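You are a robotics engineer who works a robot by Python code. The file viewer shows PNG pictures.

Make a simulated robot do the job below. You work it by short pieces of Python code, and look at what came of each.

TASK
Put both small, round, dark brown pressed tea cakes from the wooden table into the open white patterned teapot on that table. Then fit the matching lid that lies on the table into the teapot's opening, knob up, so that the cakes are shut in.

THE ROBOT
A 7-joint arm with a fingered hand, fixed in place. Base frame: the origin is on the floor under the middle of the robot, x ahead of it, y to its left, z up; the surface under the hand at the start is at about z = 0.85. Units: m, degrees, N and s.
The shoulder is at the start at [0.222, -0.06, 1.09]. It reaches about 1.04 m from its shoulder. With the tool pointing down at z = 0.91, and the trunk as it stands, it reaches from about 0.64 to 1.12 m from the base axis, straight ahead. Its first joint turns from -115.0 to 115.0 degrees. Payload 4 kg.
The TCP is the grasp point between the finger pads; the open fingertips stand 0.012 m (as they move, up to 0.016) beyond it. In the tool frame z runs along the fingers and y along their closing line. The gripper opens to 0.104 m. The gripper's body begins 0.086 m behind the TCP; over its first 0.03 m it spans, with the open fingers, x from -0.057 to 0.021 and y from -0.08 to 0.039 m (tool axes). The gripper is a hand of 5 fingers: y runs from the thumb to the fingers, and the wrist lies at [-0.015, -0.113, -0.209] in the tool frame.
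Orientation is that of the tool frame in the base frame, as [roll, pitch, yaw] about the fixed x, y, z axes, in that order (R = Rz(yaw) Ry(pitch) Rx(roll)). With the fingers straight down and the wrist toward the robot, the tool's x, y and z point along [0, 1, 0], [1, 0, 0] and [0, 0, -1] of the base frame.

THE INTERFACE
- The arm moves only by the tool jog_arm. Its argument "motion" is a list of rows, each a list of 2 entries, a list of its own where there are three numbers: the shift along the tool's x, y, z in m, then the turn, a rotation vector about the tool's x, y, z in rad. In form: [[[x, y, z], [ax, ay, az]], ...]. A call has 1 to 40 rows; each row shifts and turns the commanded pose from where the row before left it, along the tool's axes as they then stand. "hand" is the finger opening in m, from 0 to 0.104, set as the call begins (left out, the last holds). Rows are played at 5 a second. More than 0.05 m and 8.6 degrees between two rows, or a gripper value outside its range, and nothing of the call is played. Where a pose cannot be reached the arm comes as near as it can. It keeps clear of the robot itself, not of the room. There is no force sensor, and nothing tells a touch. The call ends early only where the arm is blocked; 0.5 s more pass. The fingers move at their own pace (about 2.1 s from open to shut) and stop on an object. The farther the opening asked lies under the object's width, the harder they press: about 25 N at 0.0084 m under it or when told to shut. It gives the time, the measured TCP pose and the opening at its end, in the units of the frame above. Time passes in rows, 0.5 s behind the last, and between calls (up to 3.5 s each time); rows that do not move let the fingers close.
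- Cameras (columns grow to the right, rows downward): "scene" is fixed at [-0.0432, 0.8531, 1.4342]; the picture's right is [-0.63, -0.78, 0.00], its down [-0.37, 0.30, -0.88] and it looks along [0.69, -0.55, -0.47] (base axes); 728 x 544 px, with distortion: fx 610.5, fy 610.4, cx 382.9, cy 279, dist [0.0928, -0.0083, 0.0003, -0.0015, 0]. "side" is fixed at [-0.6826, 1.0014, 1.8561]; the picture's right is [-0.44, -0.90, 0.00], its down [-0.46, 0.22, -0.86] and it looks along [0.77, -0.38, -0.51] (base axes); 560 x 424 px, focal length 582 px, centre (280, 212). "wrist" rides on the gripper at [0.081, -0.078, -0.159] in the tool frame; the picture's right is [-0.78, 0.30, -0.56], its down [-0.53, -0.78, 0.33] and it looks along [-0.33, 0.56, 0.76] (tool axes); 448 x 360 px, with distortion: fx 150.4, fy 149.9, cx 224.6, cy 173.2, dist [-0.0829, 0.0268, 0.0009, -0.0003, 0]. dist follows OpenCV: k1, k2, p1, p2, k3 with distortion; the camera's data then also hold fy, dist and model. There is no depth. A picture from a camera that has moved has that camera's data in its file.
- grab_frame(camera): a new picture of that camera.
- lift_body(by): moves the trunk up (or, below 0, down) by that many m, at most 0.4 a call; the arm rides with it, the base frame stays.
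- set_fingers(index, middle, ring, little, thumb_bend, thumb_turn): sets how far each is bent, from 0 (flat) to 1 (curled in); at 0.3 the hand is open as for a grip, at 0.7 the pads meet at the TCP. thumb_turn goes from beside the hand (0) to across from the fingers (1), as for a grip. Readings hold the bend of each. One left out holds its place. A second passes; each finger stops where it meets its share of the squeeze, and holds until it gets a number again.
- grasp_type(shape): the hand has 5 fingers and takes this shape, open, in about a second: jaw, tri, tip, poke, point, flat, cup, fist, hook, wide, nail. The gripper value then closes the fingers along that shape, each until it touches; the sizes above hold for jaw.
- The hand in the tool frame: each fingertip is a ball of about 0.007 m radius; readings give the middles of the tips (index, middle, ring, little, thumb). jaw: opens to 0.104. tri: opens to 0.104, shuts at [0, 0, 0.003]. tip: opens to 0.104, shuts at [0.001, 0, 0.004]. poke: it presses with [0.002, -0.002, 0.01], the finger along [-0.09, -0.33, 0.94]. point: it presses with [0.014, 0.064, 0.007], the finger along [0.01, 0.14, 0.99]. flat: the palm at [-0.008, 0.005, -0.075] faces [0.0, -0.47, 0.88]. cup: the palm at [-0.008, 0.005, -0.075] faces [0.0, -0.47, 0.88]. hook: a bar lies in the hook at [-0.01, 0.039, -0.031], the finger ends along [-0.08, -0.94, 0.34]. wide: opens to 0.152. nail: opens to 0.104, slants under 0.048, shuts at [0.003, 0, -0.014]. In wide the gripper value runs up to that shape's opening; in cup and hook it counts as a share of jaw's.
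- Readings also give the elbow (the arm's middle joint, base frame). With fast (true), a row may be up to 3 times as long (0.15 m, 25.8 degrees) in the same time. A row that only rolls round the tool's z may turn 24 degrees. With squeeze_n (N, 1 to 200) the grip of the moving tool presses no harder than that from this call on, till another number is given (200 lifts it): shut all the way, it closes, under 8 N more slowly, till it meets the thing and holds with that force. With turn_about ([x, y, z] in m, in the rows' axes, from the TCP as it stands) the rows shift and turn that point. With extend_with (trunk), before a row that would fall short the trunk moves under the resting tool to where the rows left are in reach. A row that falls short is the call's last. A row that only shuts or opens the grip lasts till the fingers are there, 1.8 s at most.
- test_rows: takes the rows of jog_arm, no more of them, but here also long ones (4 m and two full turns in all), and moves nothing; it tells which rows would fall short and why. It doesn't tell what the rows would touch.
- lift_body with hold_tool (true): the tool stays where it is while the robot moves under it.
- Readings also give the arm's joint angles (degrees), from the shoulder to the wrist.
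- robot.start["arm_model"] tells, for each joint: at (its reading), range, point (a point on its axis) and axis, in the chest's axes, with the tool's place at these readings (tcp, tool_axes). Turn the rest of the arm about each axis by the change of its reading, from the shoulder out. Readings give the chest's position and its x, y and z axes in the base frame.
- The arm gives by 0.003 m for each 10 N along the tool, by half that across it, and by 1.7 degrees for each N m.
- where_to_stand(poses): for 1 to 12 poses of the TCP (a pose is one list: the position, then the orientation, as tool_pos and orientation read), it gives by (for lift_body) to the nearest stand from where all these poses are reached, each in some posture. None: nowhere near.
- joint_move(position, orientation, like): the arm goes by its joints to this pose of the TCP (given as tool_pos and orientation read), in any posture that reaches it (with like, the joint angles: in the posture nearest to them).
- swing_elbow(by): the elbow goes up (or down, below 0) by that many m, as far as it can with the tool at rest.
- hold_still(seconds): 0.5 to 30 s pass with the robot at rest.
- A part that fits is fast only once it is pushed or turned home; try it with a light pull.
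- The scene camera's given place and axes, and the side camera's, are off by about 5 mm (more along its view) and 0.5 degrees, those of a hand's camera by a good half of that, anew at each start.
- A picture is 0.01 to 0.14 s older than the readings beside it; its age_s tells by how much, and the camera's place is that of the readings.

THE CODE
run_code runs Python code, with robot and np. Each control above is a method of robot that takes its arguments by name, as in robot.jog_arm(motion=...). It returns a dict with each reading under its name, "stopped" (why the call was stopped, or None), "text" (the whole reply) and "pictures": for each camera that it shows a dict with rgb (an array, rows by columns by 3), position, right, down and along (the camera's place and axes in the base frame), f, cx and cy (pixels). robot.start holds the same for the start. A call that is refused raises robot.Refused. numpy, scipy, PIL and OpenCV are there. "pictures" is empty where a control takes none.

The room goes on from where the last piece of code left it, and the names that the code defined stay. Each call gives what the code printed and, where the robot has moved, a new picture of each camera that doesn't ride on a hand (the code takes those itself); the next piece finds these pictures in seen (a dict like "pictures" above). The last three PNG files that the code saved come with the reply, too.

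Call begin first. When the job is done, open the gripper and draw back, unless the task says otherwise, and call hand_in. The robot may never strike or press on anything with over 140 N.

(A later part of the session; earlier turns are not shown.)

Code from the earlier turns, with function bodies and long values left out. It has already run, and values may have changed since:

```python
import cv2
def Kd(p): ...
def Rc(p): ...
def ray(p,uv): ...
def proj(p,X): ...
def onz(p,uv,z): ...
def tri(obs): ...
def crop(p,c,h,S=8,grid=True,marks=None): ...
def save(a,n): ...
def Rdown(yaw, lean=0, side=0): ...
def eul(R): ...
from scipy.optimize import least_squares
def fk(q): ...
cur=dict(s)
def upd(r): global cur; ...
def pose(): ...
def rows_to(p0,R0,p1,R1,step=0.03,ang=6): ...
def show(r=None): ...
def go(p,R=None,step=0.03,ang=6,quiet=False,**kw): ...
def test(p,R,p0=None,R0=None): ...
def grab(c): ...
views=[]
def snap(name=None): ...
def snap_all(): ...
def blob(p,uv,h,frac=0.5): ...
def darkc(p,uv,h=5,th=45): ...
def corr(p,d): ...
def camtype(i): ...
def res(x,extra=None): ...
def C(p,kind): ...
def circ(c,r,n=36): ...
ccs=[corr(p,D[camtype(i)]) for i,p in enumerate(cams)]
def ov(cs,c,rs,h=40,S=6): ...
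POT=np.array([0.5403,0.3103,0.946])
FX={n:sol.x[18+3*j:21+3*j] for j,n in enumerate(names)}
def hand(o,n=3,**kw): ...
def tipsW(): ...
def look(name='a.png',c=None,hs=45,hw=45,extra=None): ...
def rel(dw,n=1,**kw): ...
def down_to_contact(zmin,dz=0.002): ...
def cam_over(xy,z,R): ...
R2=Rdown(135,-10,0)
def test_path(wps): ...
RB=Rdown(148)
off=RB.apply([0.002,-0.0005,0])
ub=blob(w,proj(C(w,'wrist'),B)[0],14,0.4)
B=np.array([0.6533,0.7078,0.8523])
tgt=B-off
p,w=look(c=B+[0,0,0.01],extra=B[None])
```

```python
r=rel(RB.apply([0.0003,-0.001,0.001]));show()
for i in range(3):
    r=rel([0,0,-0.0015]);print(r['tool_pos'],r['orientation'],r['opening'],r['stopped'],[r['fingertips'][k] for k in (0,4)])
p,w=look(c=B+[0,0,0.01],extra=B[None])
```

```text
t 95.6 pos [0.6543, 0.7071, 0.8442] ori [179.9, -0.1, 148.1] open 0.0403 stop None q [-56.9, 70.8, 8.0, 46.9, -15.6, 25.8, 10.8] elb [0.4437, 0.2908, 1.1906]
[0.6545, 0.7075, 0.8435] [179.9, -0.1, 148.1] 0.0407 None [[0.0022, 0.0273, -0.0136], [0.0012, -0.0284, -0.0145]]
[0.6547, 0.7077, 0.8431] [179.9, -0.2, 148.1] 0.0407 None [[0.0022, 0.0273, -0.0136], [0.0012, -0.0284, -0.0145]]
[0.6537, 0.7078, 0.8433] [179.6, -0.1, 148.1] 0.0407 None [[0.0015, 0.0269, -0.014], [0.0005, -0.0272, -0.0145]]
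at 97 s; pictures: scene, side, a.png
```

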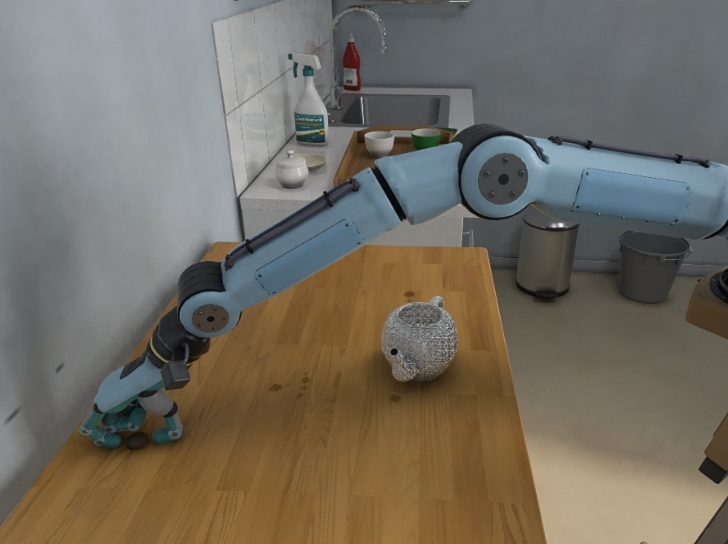

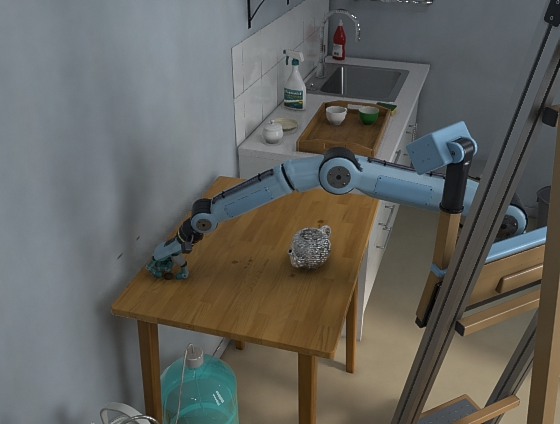

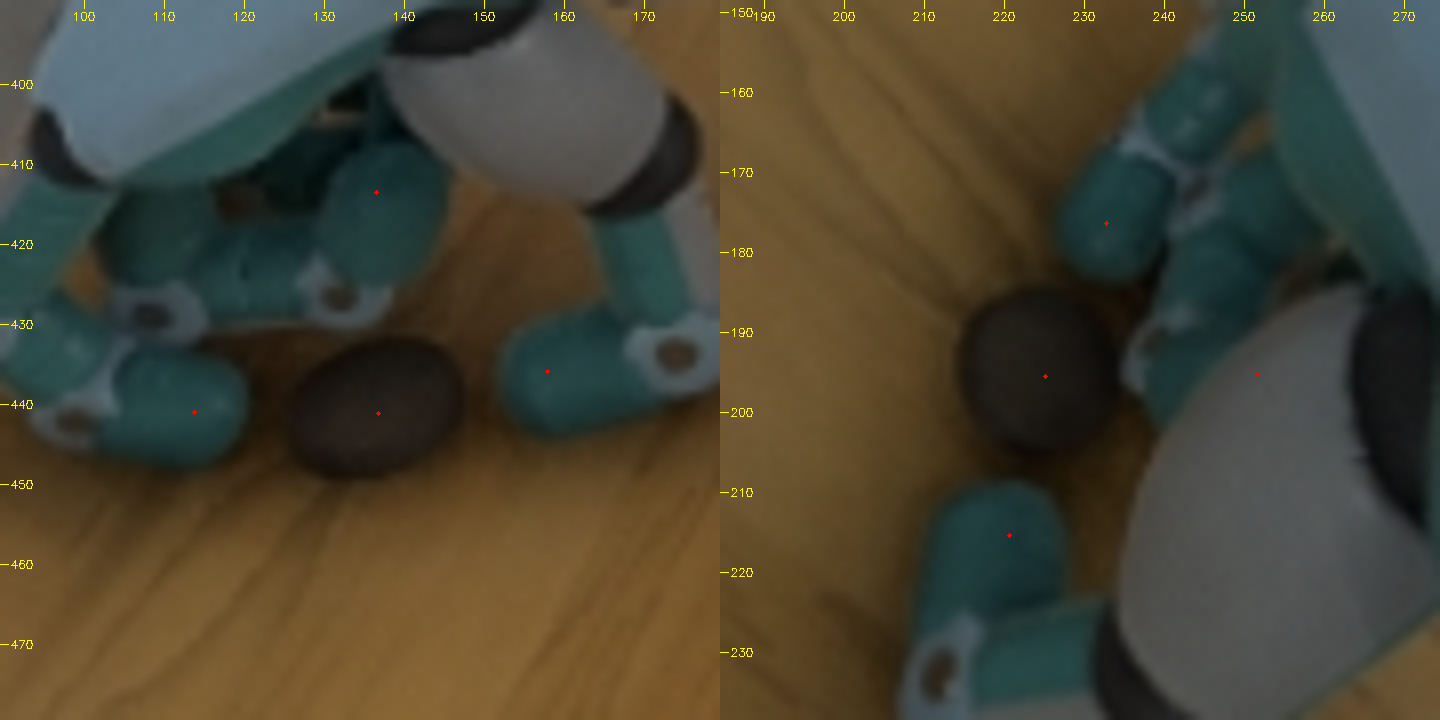

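```python
r=rel([0.0005,-0.0002,0.0012]);show()
r=hand(0.0,n=6,squeeze_n=5);show();print(r['fingertips'])
r=upd(robot.hold_still(seconds=0.5));show()
if 0.016<r['opening']<0.03:
    r=rel([0,0,0.024],4);show()
    r=upd(robot.hold_still(seconds=1));show();print(r['fingertips'])
p,w=look(c=B+[0,0,0.02],extra=B[None])
```

```text
t 97.9 pos [0.654, 0.7082, 0.8437] ori [179.5, -0.1, 148.1] open 0.0398 stop None q [-56.8, 71.0, 7.9, 46.8, -15.6, 25.3, 10.8] elb [0.4444, 0.2894, 1.1906]
t 99.9 pos [0.6538, 0.708, 0.8435] ori [179.7, -0.3, 148.1] open 0.0202 stop None q [-56.8, 71.1, 8.0, 46.6, -15.6, 25.7, 10.7] elb [0.442, 0.2885, 1.19]
[[0.0033, 0.017, -0.0143], [-0.0087, -0.0038, -0.0538], [-0.0254, -0.0069, -0.0614], [-0.0357, -0.0079, -0.0669], [0.002, -0.0193, -0.0145]]
t 100.4 pos [0.6538, 0.708, 0.8435] ori [179.7, -0.3, 148.1] open 0.0201 stop None q [-56.8, 71.1, 8.0, 46.6, -15.6, 25.7, 10.6] elb [0.4436, 0.2891, 1.1888]
t 101.7 pos [0.6541, 0.7076, 0.8662] ori [179.8, -0.2, 148.1] open 0.0193 stop None q [-56.7, 69.1, 8.2, 47.2, -15.4, 27.2, 10.5] elb [0.4424, 0.2892, 1.2037]
t 102.7 pos [0.6541, 0.7075, 0.8661] ori [179.8, -0.2, 148.1] open 0.0193 stop None q [-56.7, 69.1, 8.2, 47.2, -15.4, 27.2, 10.4] elb [0.4424, 0.2892, 1.2037]
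[[0.0019, 0.0177, -0.0128], [-0.009, -0.0029, -0.0571], [-0.0248, -0.0058, -0.0634], [-0.0355, -0.0058, -0.0687], [0.002, -0.0193, -0.0145]]
at 103 s; pictures: scene, side, a.png
```

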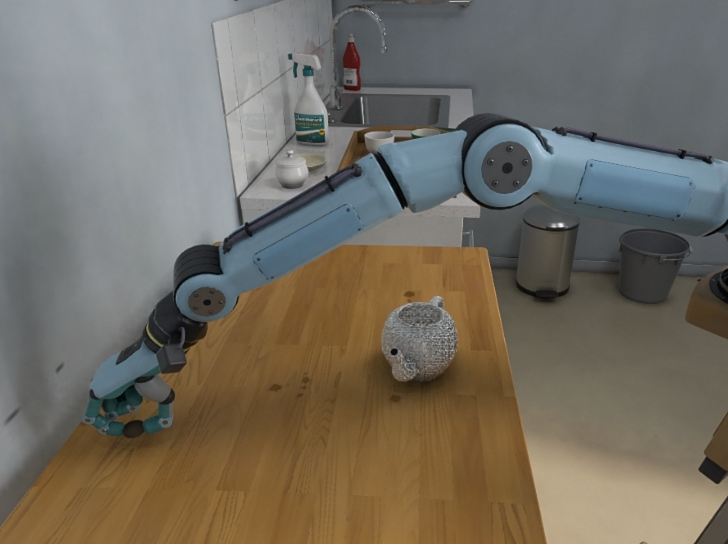

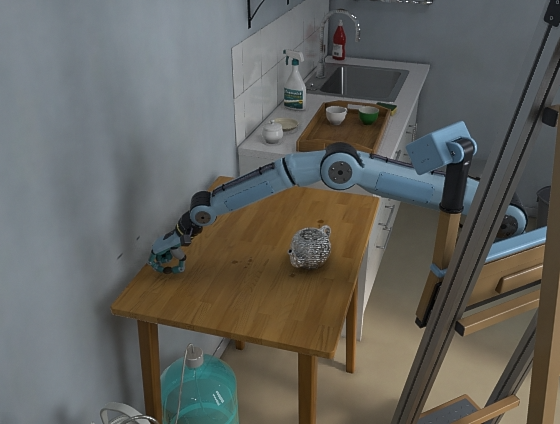

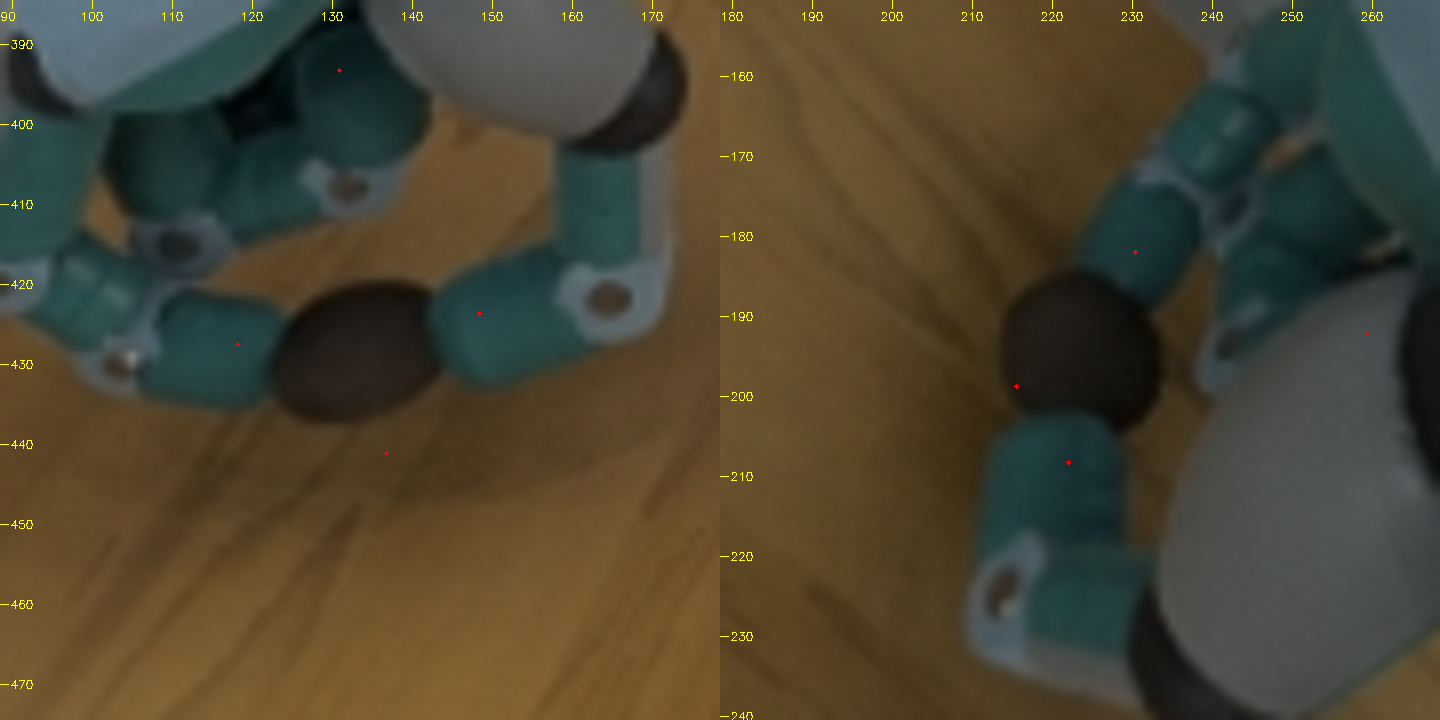

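```python
go([0.635,0.66,0.93],step=0.012)
go([0.615,0.58,0.995],step=0.015)
R=Rdown(140);off=R.apply([0.003,-0.001,0]);tgt=POT-off
go([tgt[0],tgt[1],0.995],R,step=0.015,ang=3)
go([tgt[0],tgt[1],0.960],R,step=0.008)
p,w=look(c=POT+[0,0,0.015],extra=circ(POT,0.032,16),hs=60,hw=60)
```

```text
t 104.6 pos [0.6358, 0.661, 0.9283] ori [179.8, -0.2, 148.1] open 0.0204 stop None q [-55.5, 55.6, 7.5, 65.4, -15.2, 22.5, 11.8] elb [0.4284, 0.2497, 1.2945]
t 106.9 pos [0.6137, 0.5795, 0.9969] ori [179.8, -0.2, 148.1] open 0.0204 stop None q [-51.5, 40.4, 8.8, 84.8, -14.6, 18.3, 10.6] elb [0.4027, 0.1811, 1.3851]
t 112.0 pos [0.5413, 0.3099, 0.9948] ori [-179.8, 0.3, 139.8] open 0.0199 stop None q [-43.5, 12.8, 3.7, 133.2, -15.2, -2.8, 12.2] elb [0.3172, 0.0312, 1.4959]
t 113.5 pos [0.5448, 0.3095, 0.9602] ori [179.7, 0.2, 139.9] open 0.0199 stop None q [-47.7, 17.2, -1.3, 134.7, -13.2, -9.4, 10.3] elb [0.3332, 0.0614, 1.4829]
at 113 s; pictures: scene, side, a.png
```

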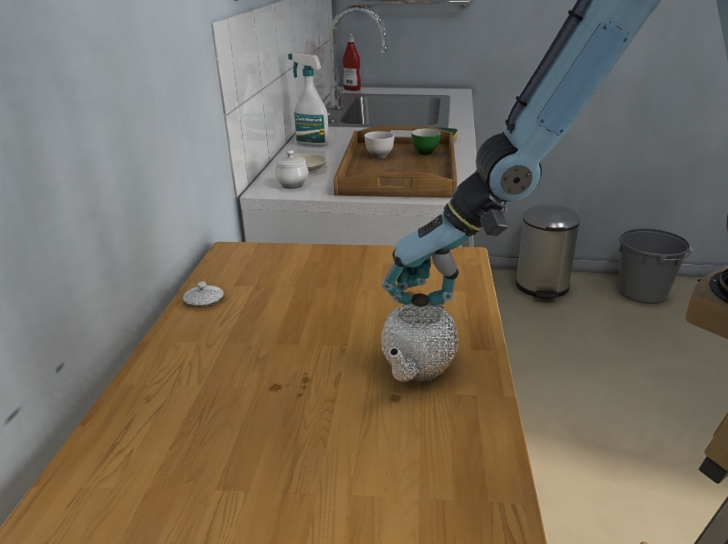

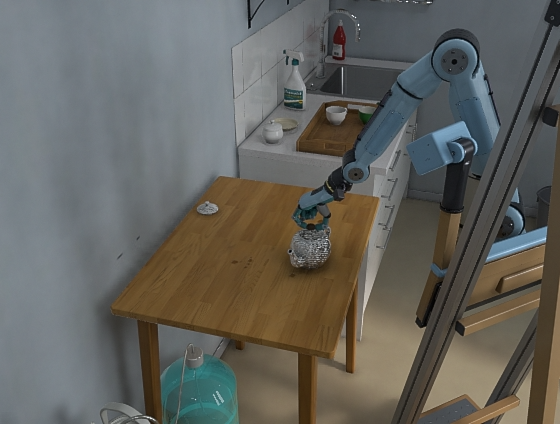

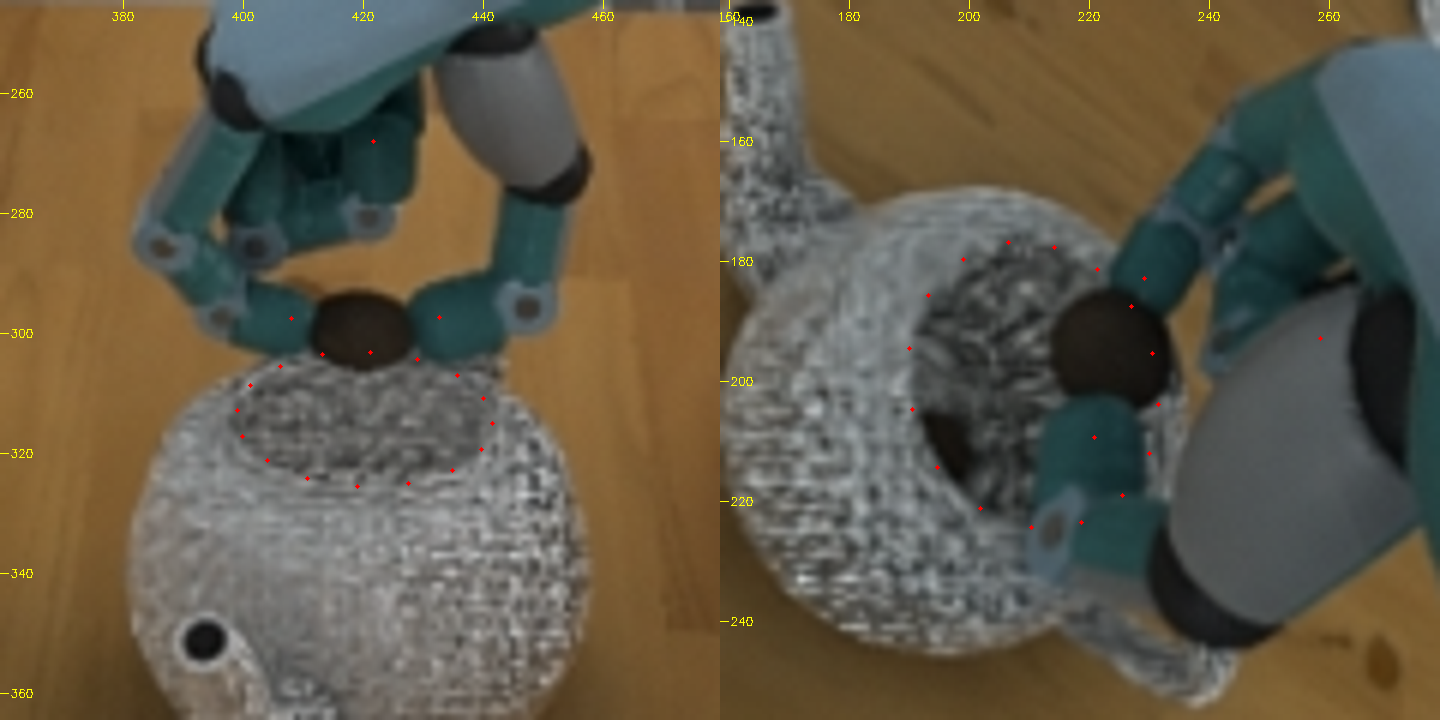

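```python
go([tgt[0]-0.001,tgt[1]+0.001,0.946],R,step=0.005)
r=hand(0.038,n=5);show()
r=upd(robot.hold_still(seconds=0.5))
go([tgt[0],tgt[1],1.0],R,step=0.015)
go(cam_over(POT,1.0,R2),R2)
w=snap();topview2=w;save(crop(w,proj(C(w,'wrist'),POT)[0],60,8,True,proj(C(w,'wrist'),circ(POT,0.032,24))),'a.png')
```

```text
t 114.5 pos [0.5413, 0.3103, 0.9461] ori [-179.8, -0.2, 140.0] open 0.0203 stop None q [-47.7, 19.0, -1.2, 135.1, -12.9, -11.2, 10.3] elb [0.3414, 0.0698, 1.4768]
t 116.6 pos [0.5413, 0.3103, 0.946] ori [-179.7, -0.2, 140.0] open 0.0378 stop None q [-47.7, 19.0, -1.1, 135.1, -12.9, -11.0, 10.3] elb [0.3398, 0.067, 1.4788]
t 118.4 pos [0.543, 0.3082, 0.9979] ori [179.8, -0.2, 139.9] open 0.0378 stop None q [-39.2, 12.3, 7.7, 133.3, -16.9, -2.6, 13.5] elb [0.3174, 0.0289, 1.4934]
t 119.9 pos [0.6324, 0.2877, 1.002] ori [-170.0, 0.2, 135.1] open 0.0378 stop None q [-16.7, 21.1, 25.3, 117.4, -20.7, 17.4, 11.7] elb [0.3958, 0.0113, 1.4721]
at 120 s; pictures: scene, side, a.png
```

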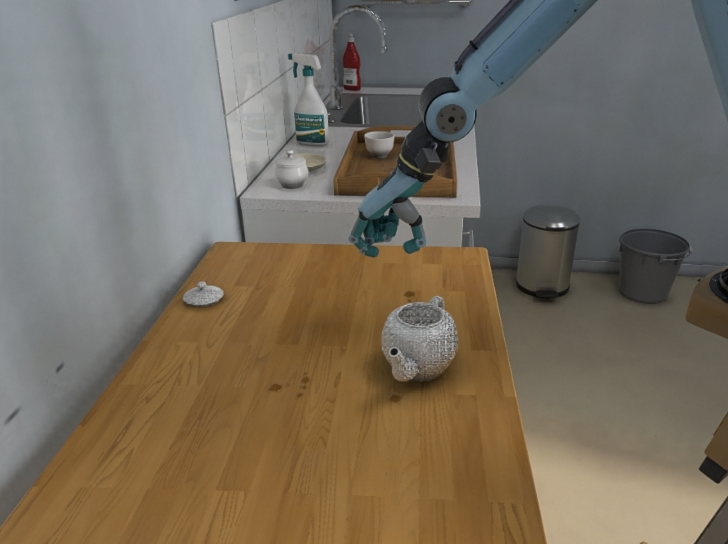

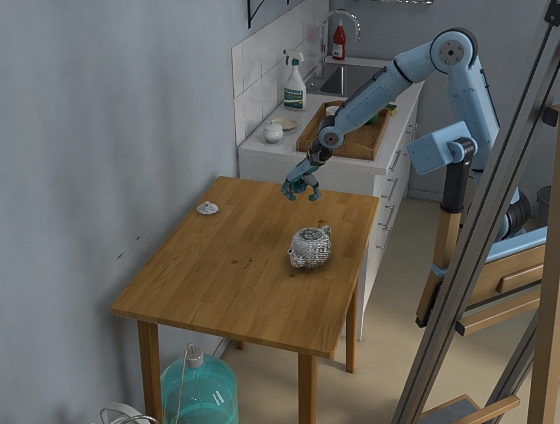

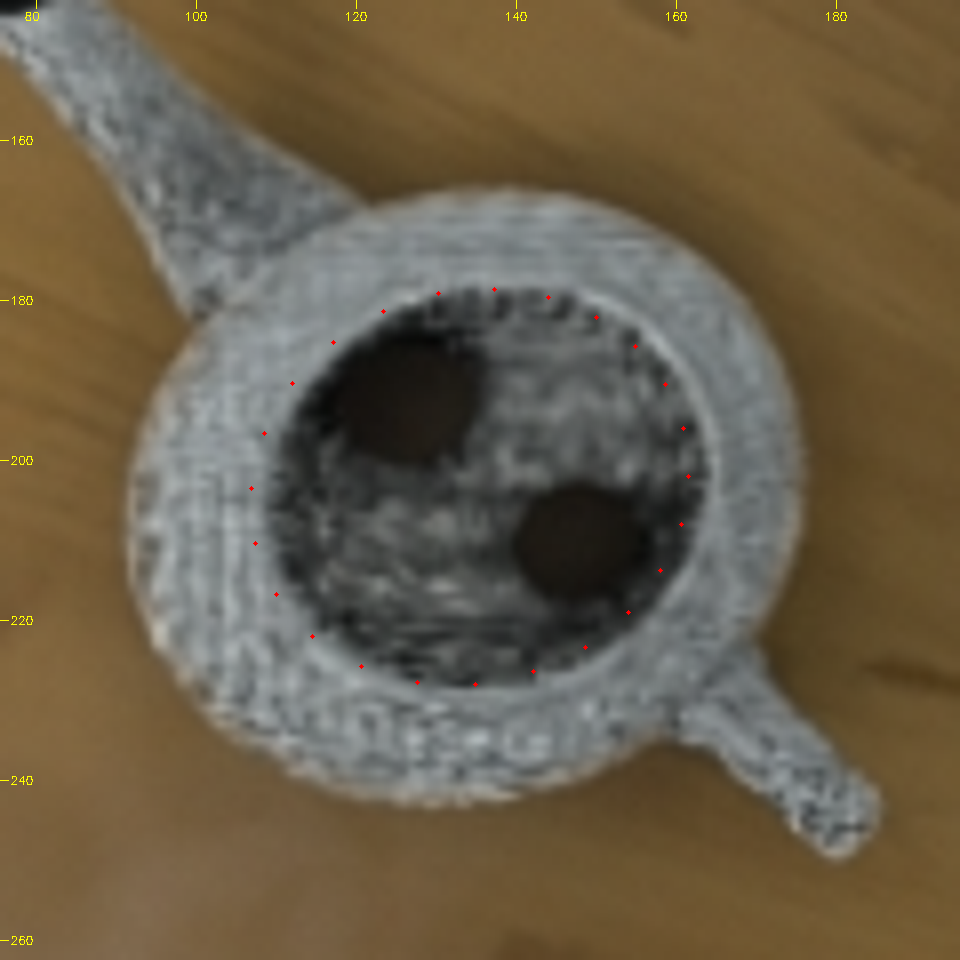

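```python
r=upd(robot.grasp_type(shape='tri'));hand(0.06,squeeze_n=10)
L0=np.array([0.968,0.478,0.87])
lv=[]
for pp,RR in [([0.86,0.36,0.98],Rdown(110,5)),([0.90,0.42,0.93],Rdown(122,10)),([0.955,0.40,0.93],Rdown(115,10))]:
    t=test_path([(pp,RR)]);print(t.split('\n')[0])
    if t.startswith('every'):
        go(pp,RR,step=0.025);lv.append(snap())
t=[crop(w,proj(C(w,'wrist'),L0)[0],30,8) for w in lv]
p=grab('scene')
save(np.vstack([np.hstack(t),np.hstack([crop(p,(203,294),30),crop(grab('side'),(207,208),20,12),crop(views[0],proj(C(views[0],'wrist'),L0)[0],30,8)])]),'a.png')
```

```text
every row is in reach
t 125.2 pos [0.861, 0.3621, 0.9786] ori [175.3, -0.1, 109.9] open 0.0603 stop None q [-40.2, 42.1, -8.1, 86.0, -24.3, 12.9, 38.1] elb [0.4666, 0.1364, 1.3815]
every row is in reach
t 127.1 pos [0.8996, 0.4217, 0.9318] ori [169.6, -0.2, 122.2] open 0.0603 stop None q [-34.1, 52.0, 1.2, 76.1, -28.3, 5.2, 29.3] elb [0.5171, 0.1415, 1.32]
every row is in reach
t 128.4 pos [0.9547, 0.3983, 0.9311] ori [170.2, 0.0, 115.0] open 0.0603 stop None q [-32.5, 56.8, -0.4, 65.8, -26.1, 12.0, 30.7] elb [0.5388, 0.1435, 1.2924]
at 128 s; pictures: scene, side, a.png
```

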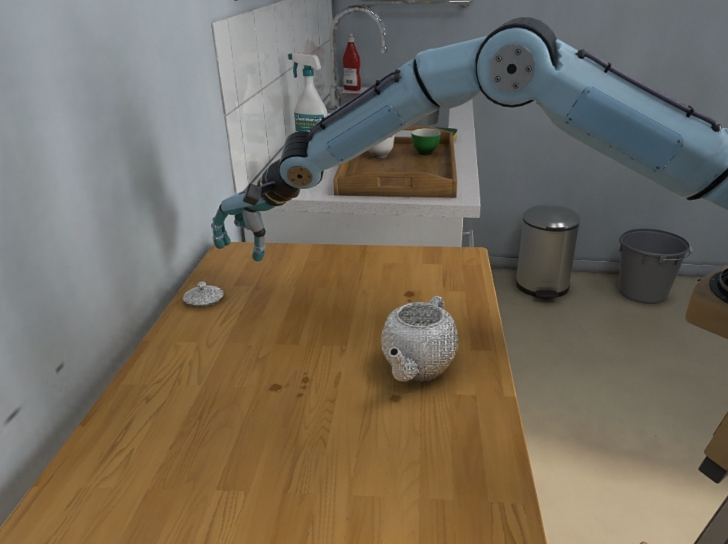

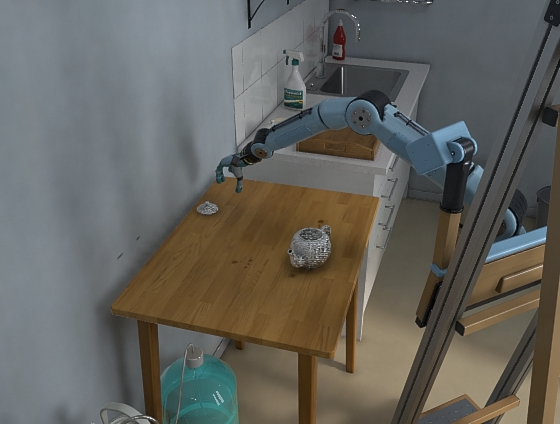

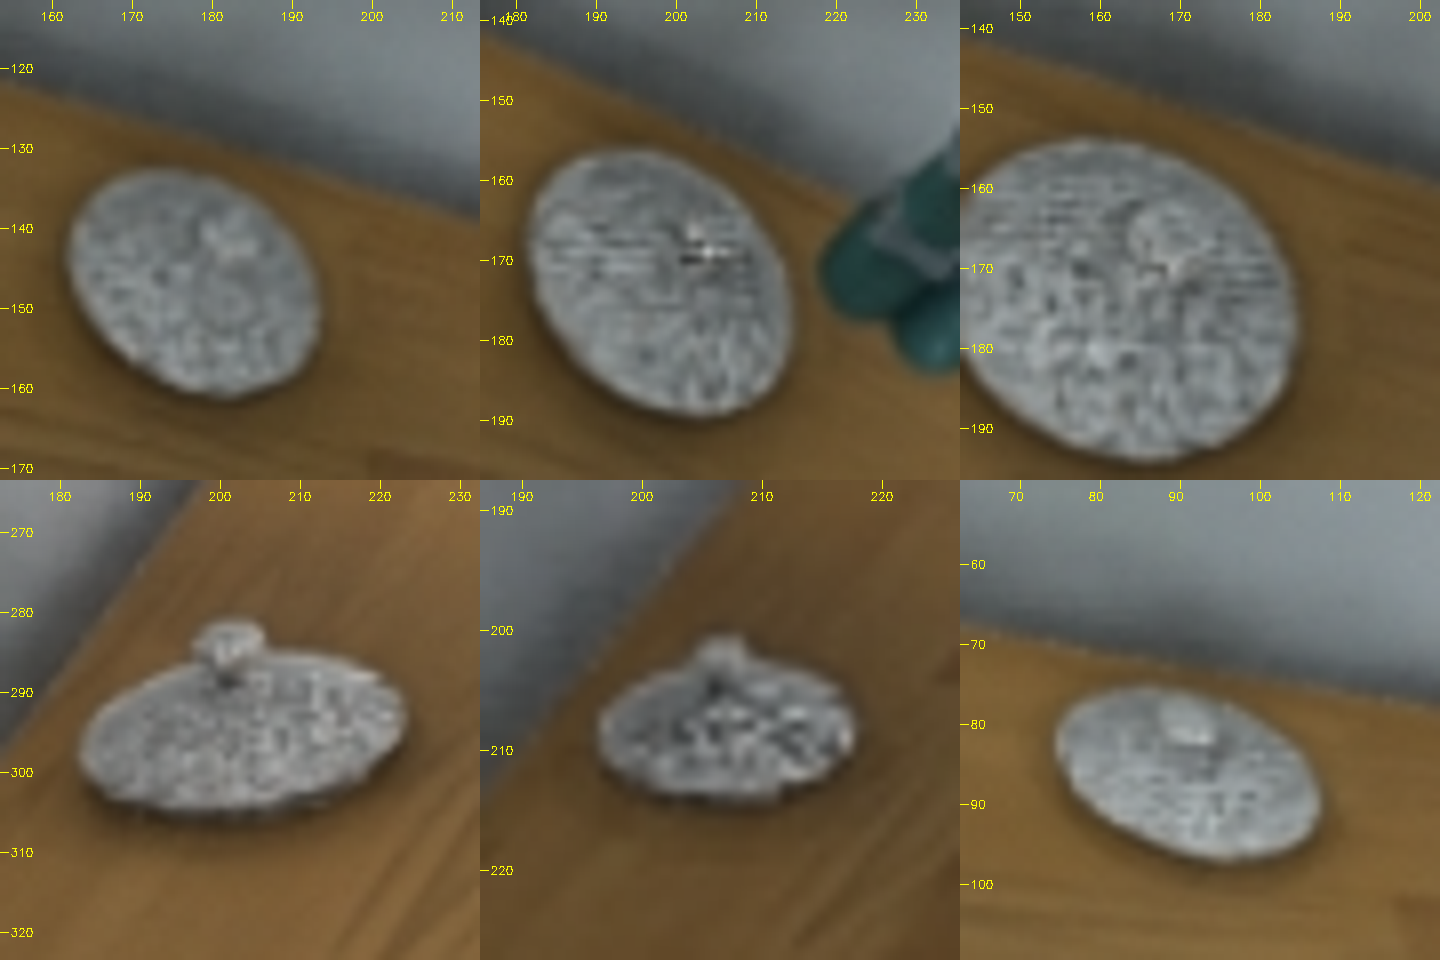

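```python
def edge_pts(p,c,r,n=60,span=4,score=None):
    # radial search around projected circle for bright->wood edge
    im=p['rgb'].astype(np.float32); g=im[:,:,2] if score is None else score(im)
    uv=proj(p,circ(c,r,n));cc=uv.mean(0);out=[]
    ts=np.linspace(-span,span,int(span*10)+1)
    for i in range(n):
        tng=uv[(i+1)%n]-uv[i-1];nr=np.array([tng[1],-tng[0]]);nr/=np.linalg.norm(nr)
        if nr@(uv[i]-cc)<0:nr=-nr
        P=(uv[i]+ts[:,None]*nr).astype(np.float32)
        v=cv2.remap(g,P[None,:,0],P[None,:,1],cv2.INTER_CUBIC)[0]
        d=-np.gradient(v);k=np.argmax(d);out.append(P[k])
    return np.array(out)
def circ_res(p,pts,c,r,nrm=(0,0,1)):
    nrm=np.array(nrm,float);nrm/=np.linalg.norm(nrm);rr=[]
    for uv in pts:
        o,v=ray(p,uv);t=((c-o)@nrm)/(v@nrm);X=o+t*v;rr.append(np.linalg.norm(X-c)-r)
    return np.array(rr)
lc=[C(w,'wrist') for w in lv]+[C(views[0],'wrist'),C(p,'scene')]
c,e=tri(list(zip(lc,[(177.7,147),(198,172.8),(163,174),(91,86),(203,294.8)])));print(c,e)
x=np.r_[c,0.036]
for it in range(2):
    E=[edge_pts(q,x[:3],x[3],span=3) for q in lc]
    so=least_squares(lambda x:np.concatenate([circ_res(q,e,x[:3],x[3]) for q,e in zip(lc,E)])/0.001,x,loss='cauchy',x_scale=0.001);x=so.x;print(x.round(4))
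LID=x.copy()
for q,e in zip(lc,E):
    so=least_squares(lambda y:circ_res(q,e,np.r_[y[:2],LID[2]],y[2])/0.001,LID[[0,1,3]],loss='cauchy',x_scale=0.001);print(so.x.round(4))
cs=lc[-1]
for z in np.arange(0.87,0.895,0.004): print(round(z,3),proj(cs,[LID[0],LID[1],z]).round(1))
print(tri([(cs,(201.2,284)),(lc[3],(91,80)),(lc[0],(182,141.3)),(lc[2],(168.5,166))]))
t=[crop(q,proj(q,LID[:3])[0],30,8,True,np.vstack([proj(q,circ(LID[:3],LID[3],24)),proj(q,[LID[0],LID[1],0.88])])) for q in lc];t.append(t[0]*0)
save(np.vstack([np.hstack(t[:3]),np.hstack(t[3:])]),'a.png')
```

```text
[0.95626509 0.47879661 0.85555574] [array([ 0.1, -0.2]), array([ 0.1, -0.1]), array([0.7, 0. ]), array([-0.5, -0.1]), array([0.4, 0.4])]
[0.9591 0.479  0.8553 0.0365]
[0.9591 0.4789 0.8554 0.0364]
[0.959  0.4788 0.0364]
[0.9597 0.4793 0.0364]
[0.9585 0.4802 0.0362]
[0.959  0.4767 0.0361]
[0.9592 0.4783 0.0367]
0.87 [[201.5 287.9]]
0.874 [[201.2 286.1]]
0.878 [[200.9 284.2]]
0.882 [[200.6 282.3]]
0.886 [[200.3 280.4]]
0.89 [[200.  278.5]]
0.894 [[199.6 276.6]]
(array([0.95860732, 0.47879228, 0.87740813]), [array([-0.1,  0.5]), array([-0.9, -0.5]), array([ 0.2, -0.2]), array([1.1, 1. ])])
at 128 s; pictures: a.png
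```

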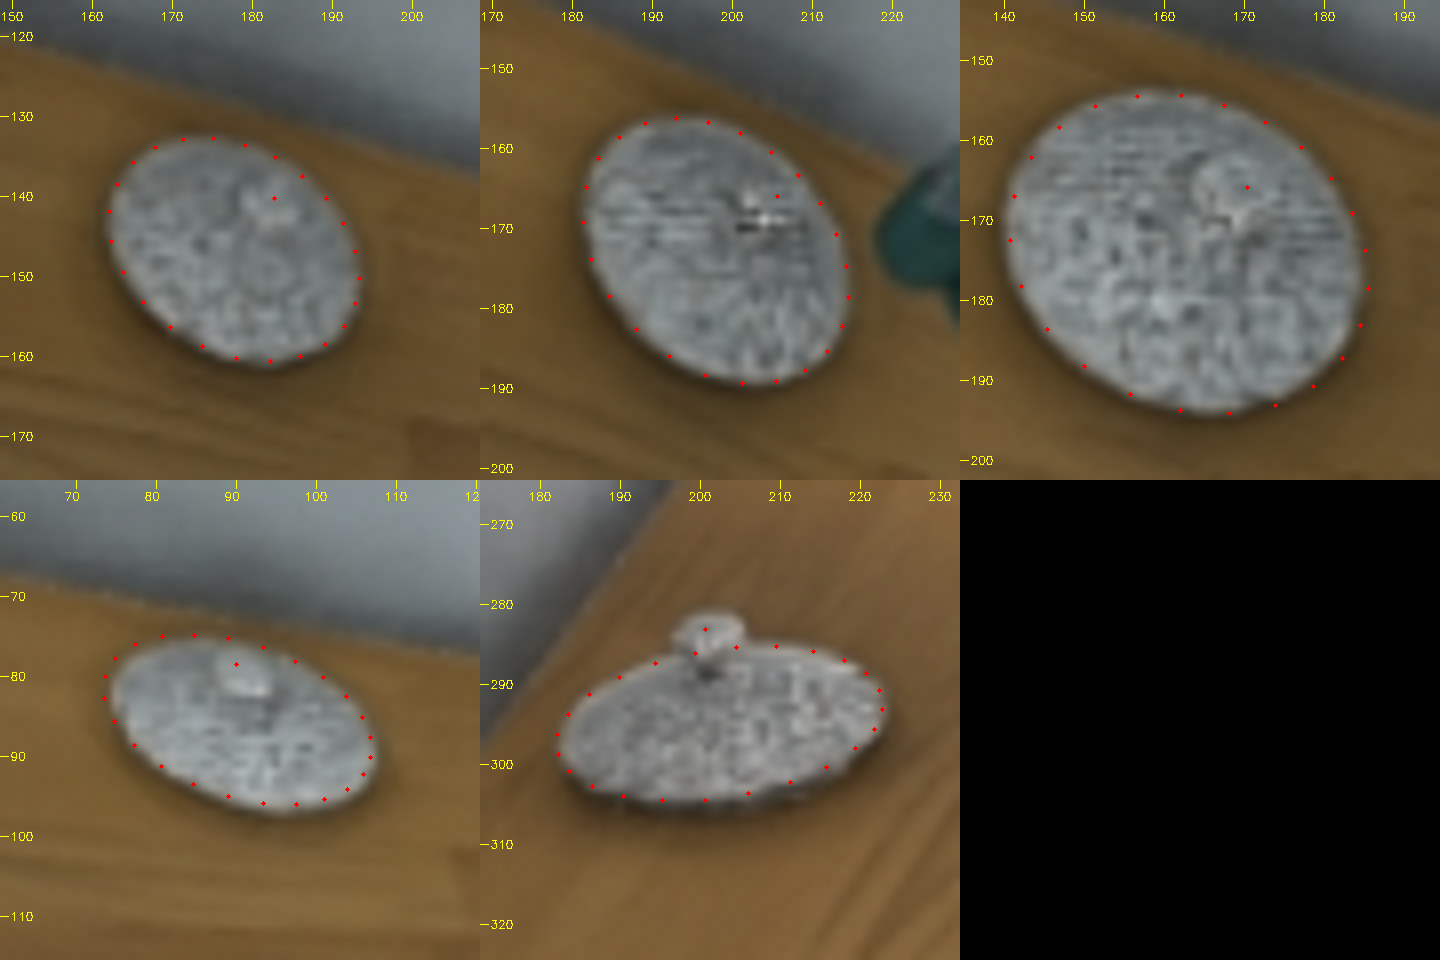

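```python
m1,e=tri([(ccs[0],(59.7,367.5)),(ccs[3],(131,50.7)),(ccs[4],(210.7,75.7))]);print(m1,e)
m2,e=tri([(ccs[0],(12.5,415)),(ccs[3],(90,24.7)),(ccs[4],(188.3,55.3))]);print(m2,e)
m3,e=tri([(ccs[0],(212,22)),(ccs[3],(1116/3-.3,301/3-.3)),(ccs[4],(1299/3-.3,457/3-.3))]);print('tile corner',m3,e)
e1=onz(ccs[0],(0,526),0.8485);e2=onz(ccs[0],(212,245),0.8485);d=(e2-e1)/np.linalg.norm(e2-e1);nw=np.array([-d[1],d[0],0]);print(nw)
for n,X in dict(m1=m1,m2=m2,m3=m3,lid=LID[:3]).items(): print(n,(X-e1)@nw)
KN=np.array([0.959,0.479,0.878])
for yaw in (115,120,126):
  for lean in (0,3,6):
    RL=Rdown(yaw,lean)
    print(yaw,lean,test_path([(KN+[-0.01,-0.007,0.04],RL),(KN+[0,0,0.02],RL),(KN,RL)]).split('\n')[0][:150])
```

```text
[0.80645826 0.7491057  0.904236  ] [array([0. , 0.1]), array([-0.,  0.]), array([ 0., -0.])]
[0.73649743 0.81893011 0.90487247] [array([0.3, 0.1]), array([ 0.3, -0.1]), array([-0.2, -0. ])]
tile corner [1.33201679 0.21708201 1.27713131] [array([-0.1,  0.2]), array([-0. , -0.1]), array([0.3, 0.1])]
[0.67856358 0.73454167 0.        ]
m1 0.0388516879000219
m2 0.04266775353388483
m3 0.004682991819806173
lid -0.056033529950873656
115 0 every row is in reach
115 3 every row is in reach
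115 6 every row is in reach
120 0 every row is in reach
120 3 every row is in reach
120 6 every row is in reach
126 0 every row is in reach
126 3 every row is in reach
126 6 every row is in reach
at 128 s; pictures: scene, side
```

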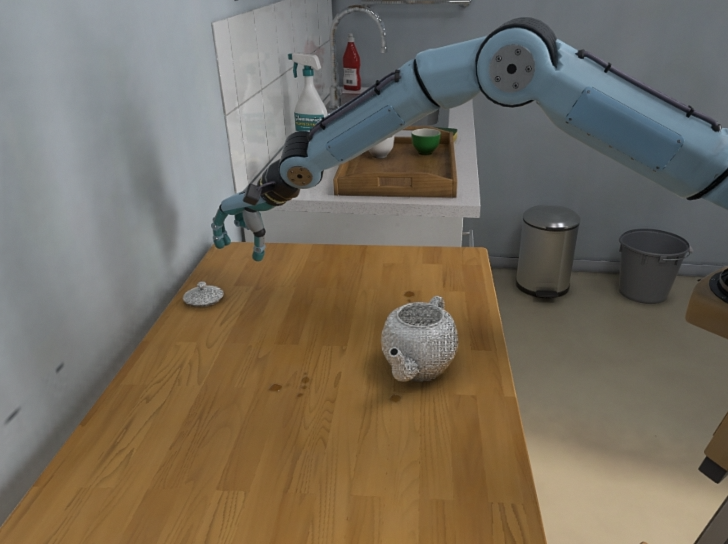

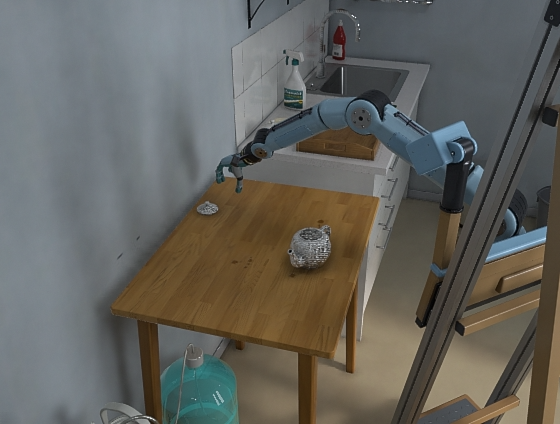

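```python
RL=Rdown(122,3)
hand(0.036)
go(KN+[-0.012,-0.009,0.045],RL,step=0.015)
go(KN+[0,0,0.024],RL,step=0.008)
print(cur['fingertips'])
p,w=look(c=KN+[0,0,0.005],extra=np.vstack([KN,circ(LID[:3],LID[3],16)]),hs=36,hw=45)
```

```text
t 131.5 pos [0.9465, 0.4703, 0.9237] ori [177.0, 0.2, 121.7] open 0.0354 stop None q [-31.3, 67.2, 13.1, 43.4, -24.4, 31.4, 16.8] elb [0.5645, 0.1604, 1.2182]
t 132.7 pos [0.9596, 0.4792, 0.9011] ori [176.8, -0.1, 122.2] open 0.0354 stop None q [-31.5, 72.7, 14.5, 35.3, -23.9, 33.3, 14.0] elb [0.5736, 0.1655, 1.1798]
[[0.009, 0.0249, 0.0034], [-0.0088, 0.0255, 0.0045], [-0.0254, -0.0073, -0.0544], [-0.0355, -0.0085, -0.0623], [0.0001, -0.0268, 0.0031]]
at 133 s; pictures: scene, side, a.png
```

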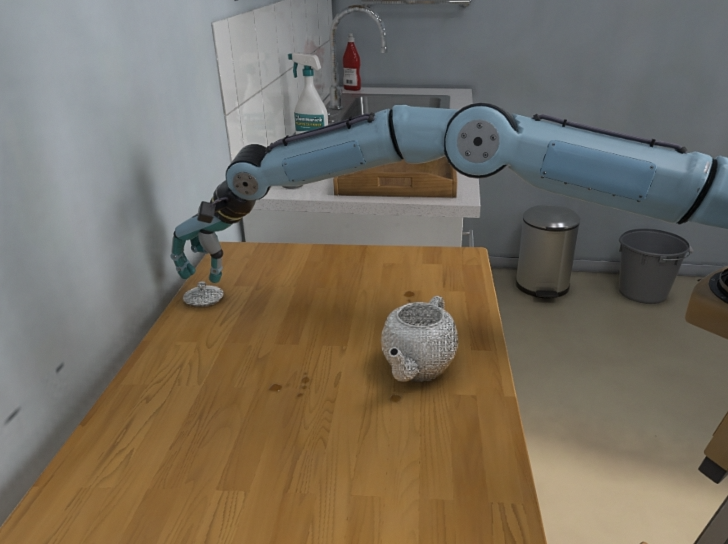

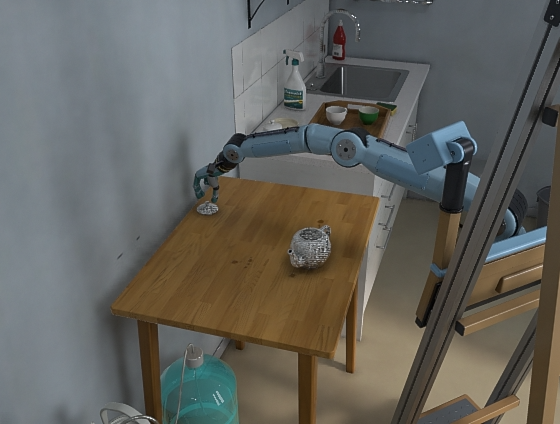

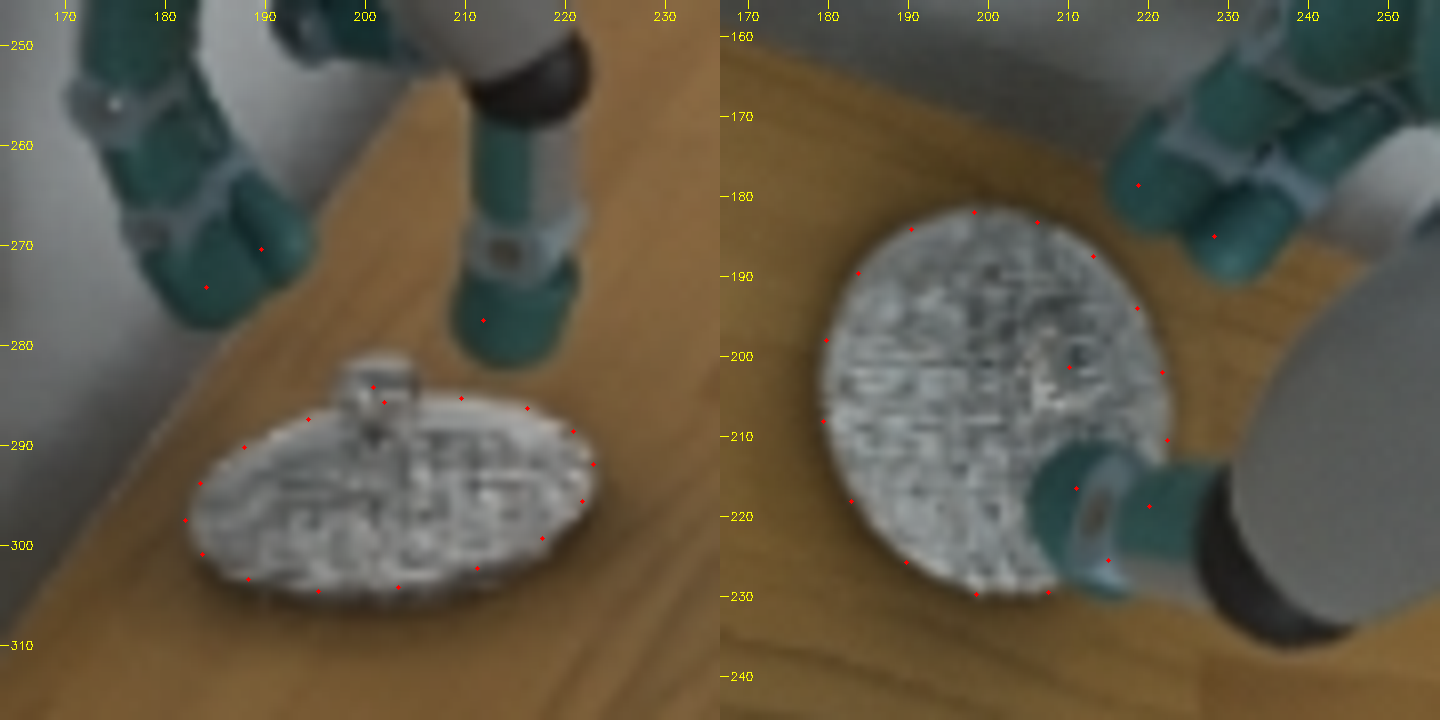

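```python
r=rel([-0.0005,0,-0.019],4);show()
r=upd(robot.hold_still(seconds=0.5));show()
p,w=look(c=KN,extra=np.vstack([KN,circ(LID[:3],LID[3],16)]),hs=30,hw=36)
print(pose()[1].inv().apply(KN-pose()[0]))
```

```text
t 133.9 pos [0.9591, 0.4772, 0.8811] ori [176.8, -0.1, 122.2] open 0.0354 stop None q [-31.6, 73.7, 13.9, 36.2, -24.0, 31.4, 14.6] elb [0.5723, 0.1664, 1.1702]
t 134.4 pos [0.9591, 0.4772, 0.881] ori [176.8, -0.1, 122.2] open 0.0354 stop None q [-31.6, 73.7, 13.9, 36.3, -24.0, 31.3, 14.7] elb [0.5723, 0.1664, 1.1702]
[0.0015712  0.00070558 0.00304688]
at 134 s; pictures: scene, side, a.png
```

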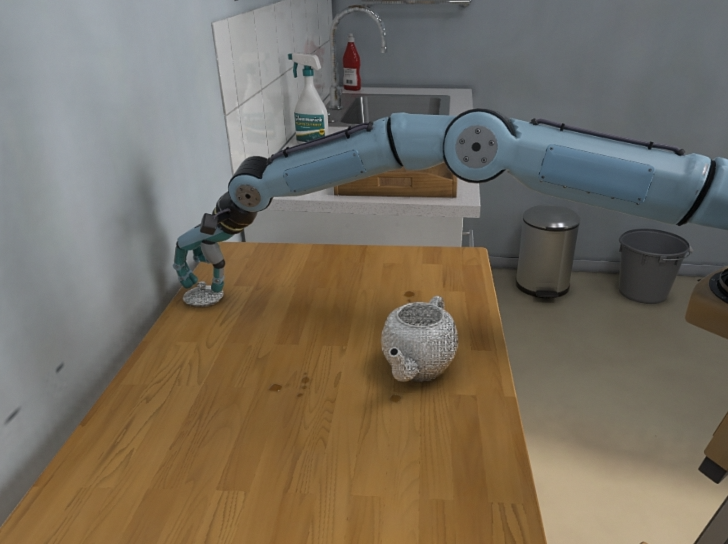

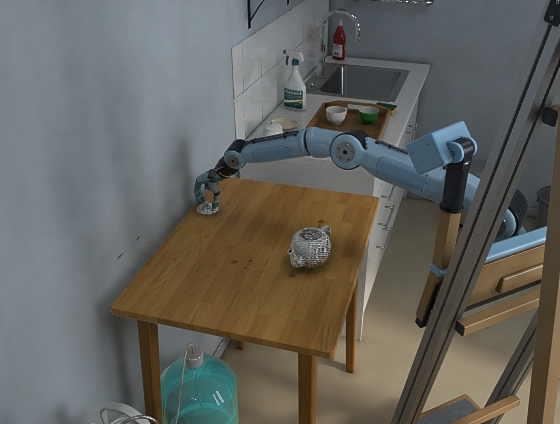

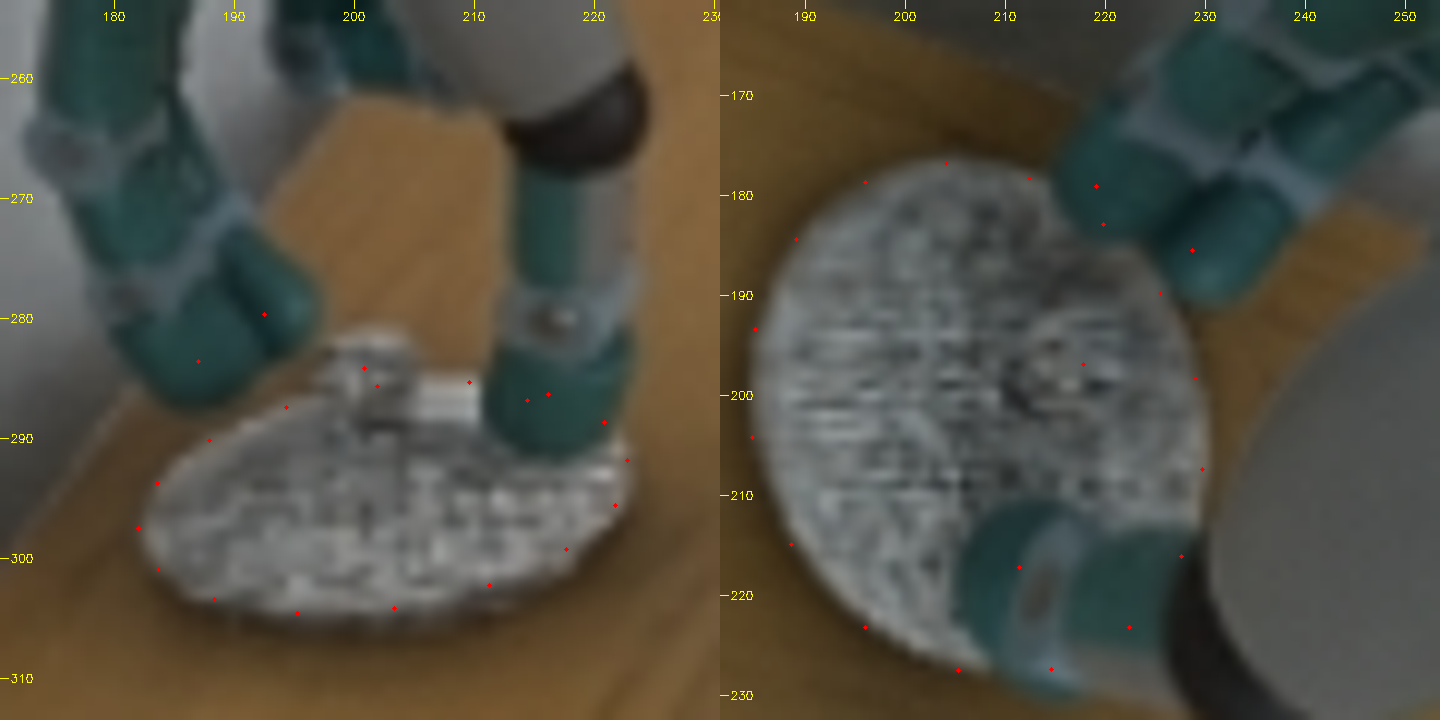

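```python
r=rel(RL.apply([0.002,0.001,0])+[0,0,-0.001]);show()
r=upd(robot.hold_still(seconds=0.5));show()
r=hand(0.0,n=6,squeeze_n=8);show();print(r['fingertips'])
r=upd(robot.hold_still(seconds=0.5));show();print(r['fingertips'])
p,w=look(c=KN,extra=np.vstack([KN,circ(LID[:3],LID[3],16)]),hs=30,hw=36)
print(pose()[1].inv().apply(KN-pose()[0]))
```

```text
t 135.0 pos [0.9597, 0.4797, 0.8821] ori [176.7, -0.1, 122.2] open 0.0354 stop None q [-31.8, 74.2, 14.0, 35.2, -24.0, 31.8, 14.5] elb [0.5707, 0.1697, 1.1655]
t 135.5 pos [0.9596, 0.4798, 0.882] ori [176.7, -0.1, 122.2] open 0.0354 stop None q [-31.8, 74.3, 13.9, 35.2, -24.0, 31.8, 14.5] elb [0.5707, 0.1697, 1.1655]
t 137.9 pos [0.9596, 0.4799, 0.882] ori [176.7, -0.2, 122.2] open 0.0083 stop None q [-31.8, 74.3, 13.9, 35.2, -24.0, 31.8, 14.5] elb [0.5707, 0.1697, 1.1655]
[[0.009, 0.0117, 0.0049], [-0.0076, 0.009, 0.0037], [-0.0248, -0.0066, -0.0628], [-0.0355, -0.0077, -0.0681], [0.0002, -0.0144, 0.0034]]
t 138.4 pos [0.9596, 0.4798, 0.8819] ori [176.7, -0.2, 122.2] open 0.0083 stop None q [-31.8, 74.3, 13.9, 35.2, -24.0, 31.8, 14.5] elb [0.5707, 0.1697, 1.1655]
[[0.0097, 0.0106, 0.0051], [-0.0089, 0.0073, 0.003], [-0.0246, -0.0059, -0.0644], [-0.0378, -0.0066, -0.0691], [0.0002, -0.0144, 0.0034]]
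[-0.00037084 -0.00115689  0.0038385 ]
at 138 s; pictures: scene, side, a.png
```

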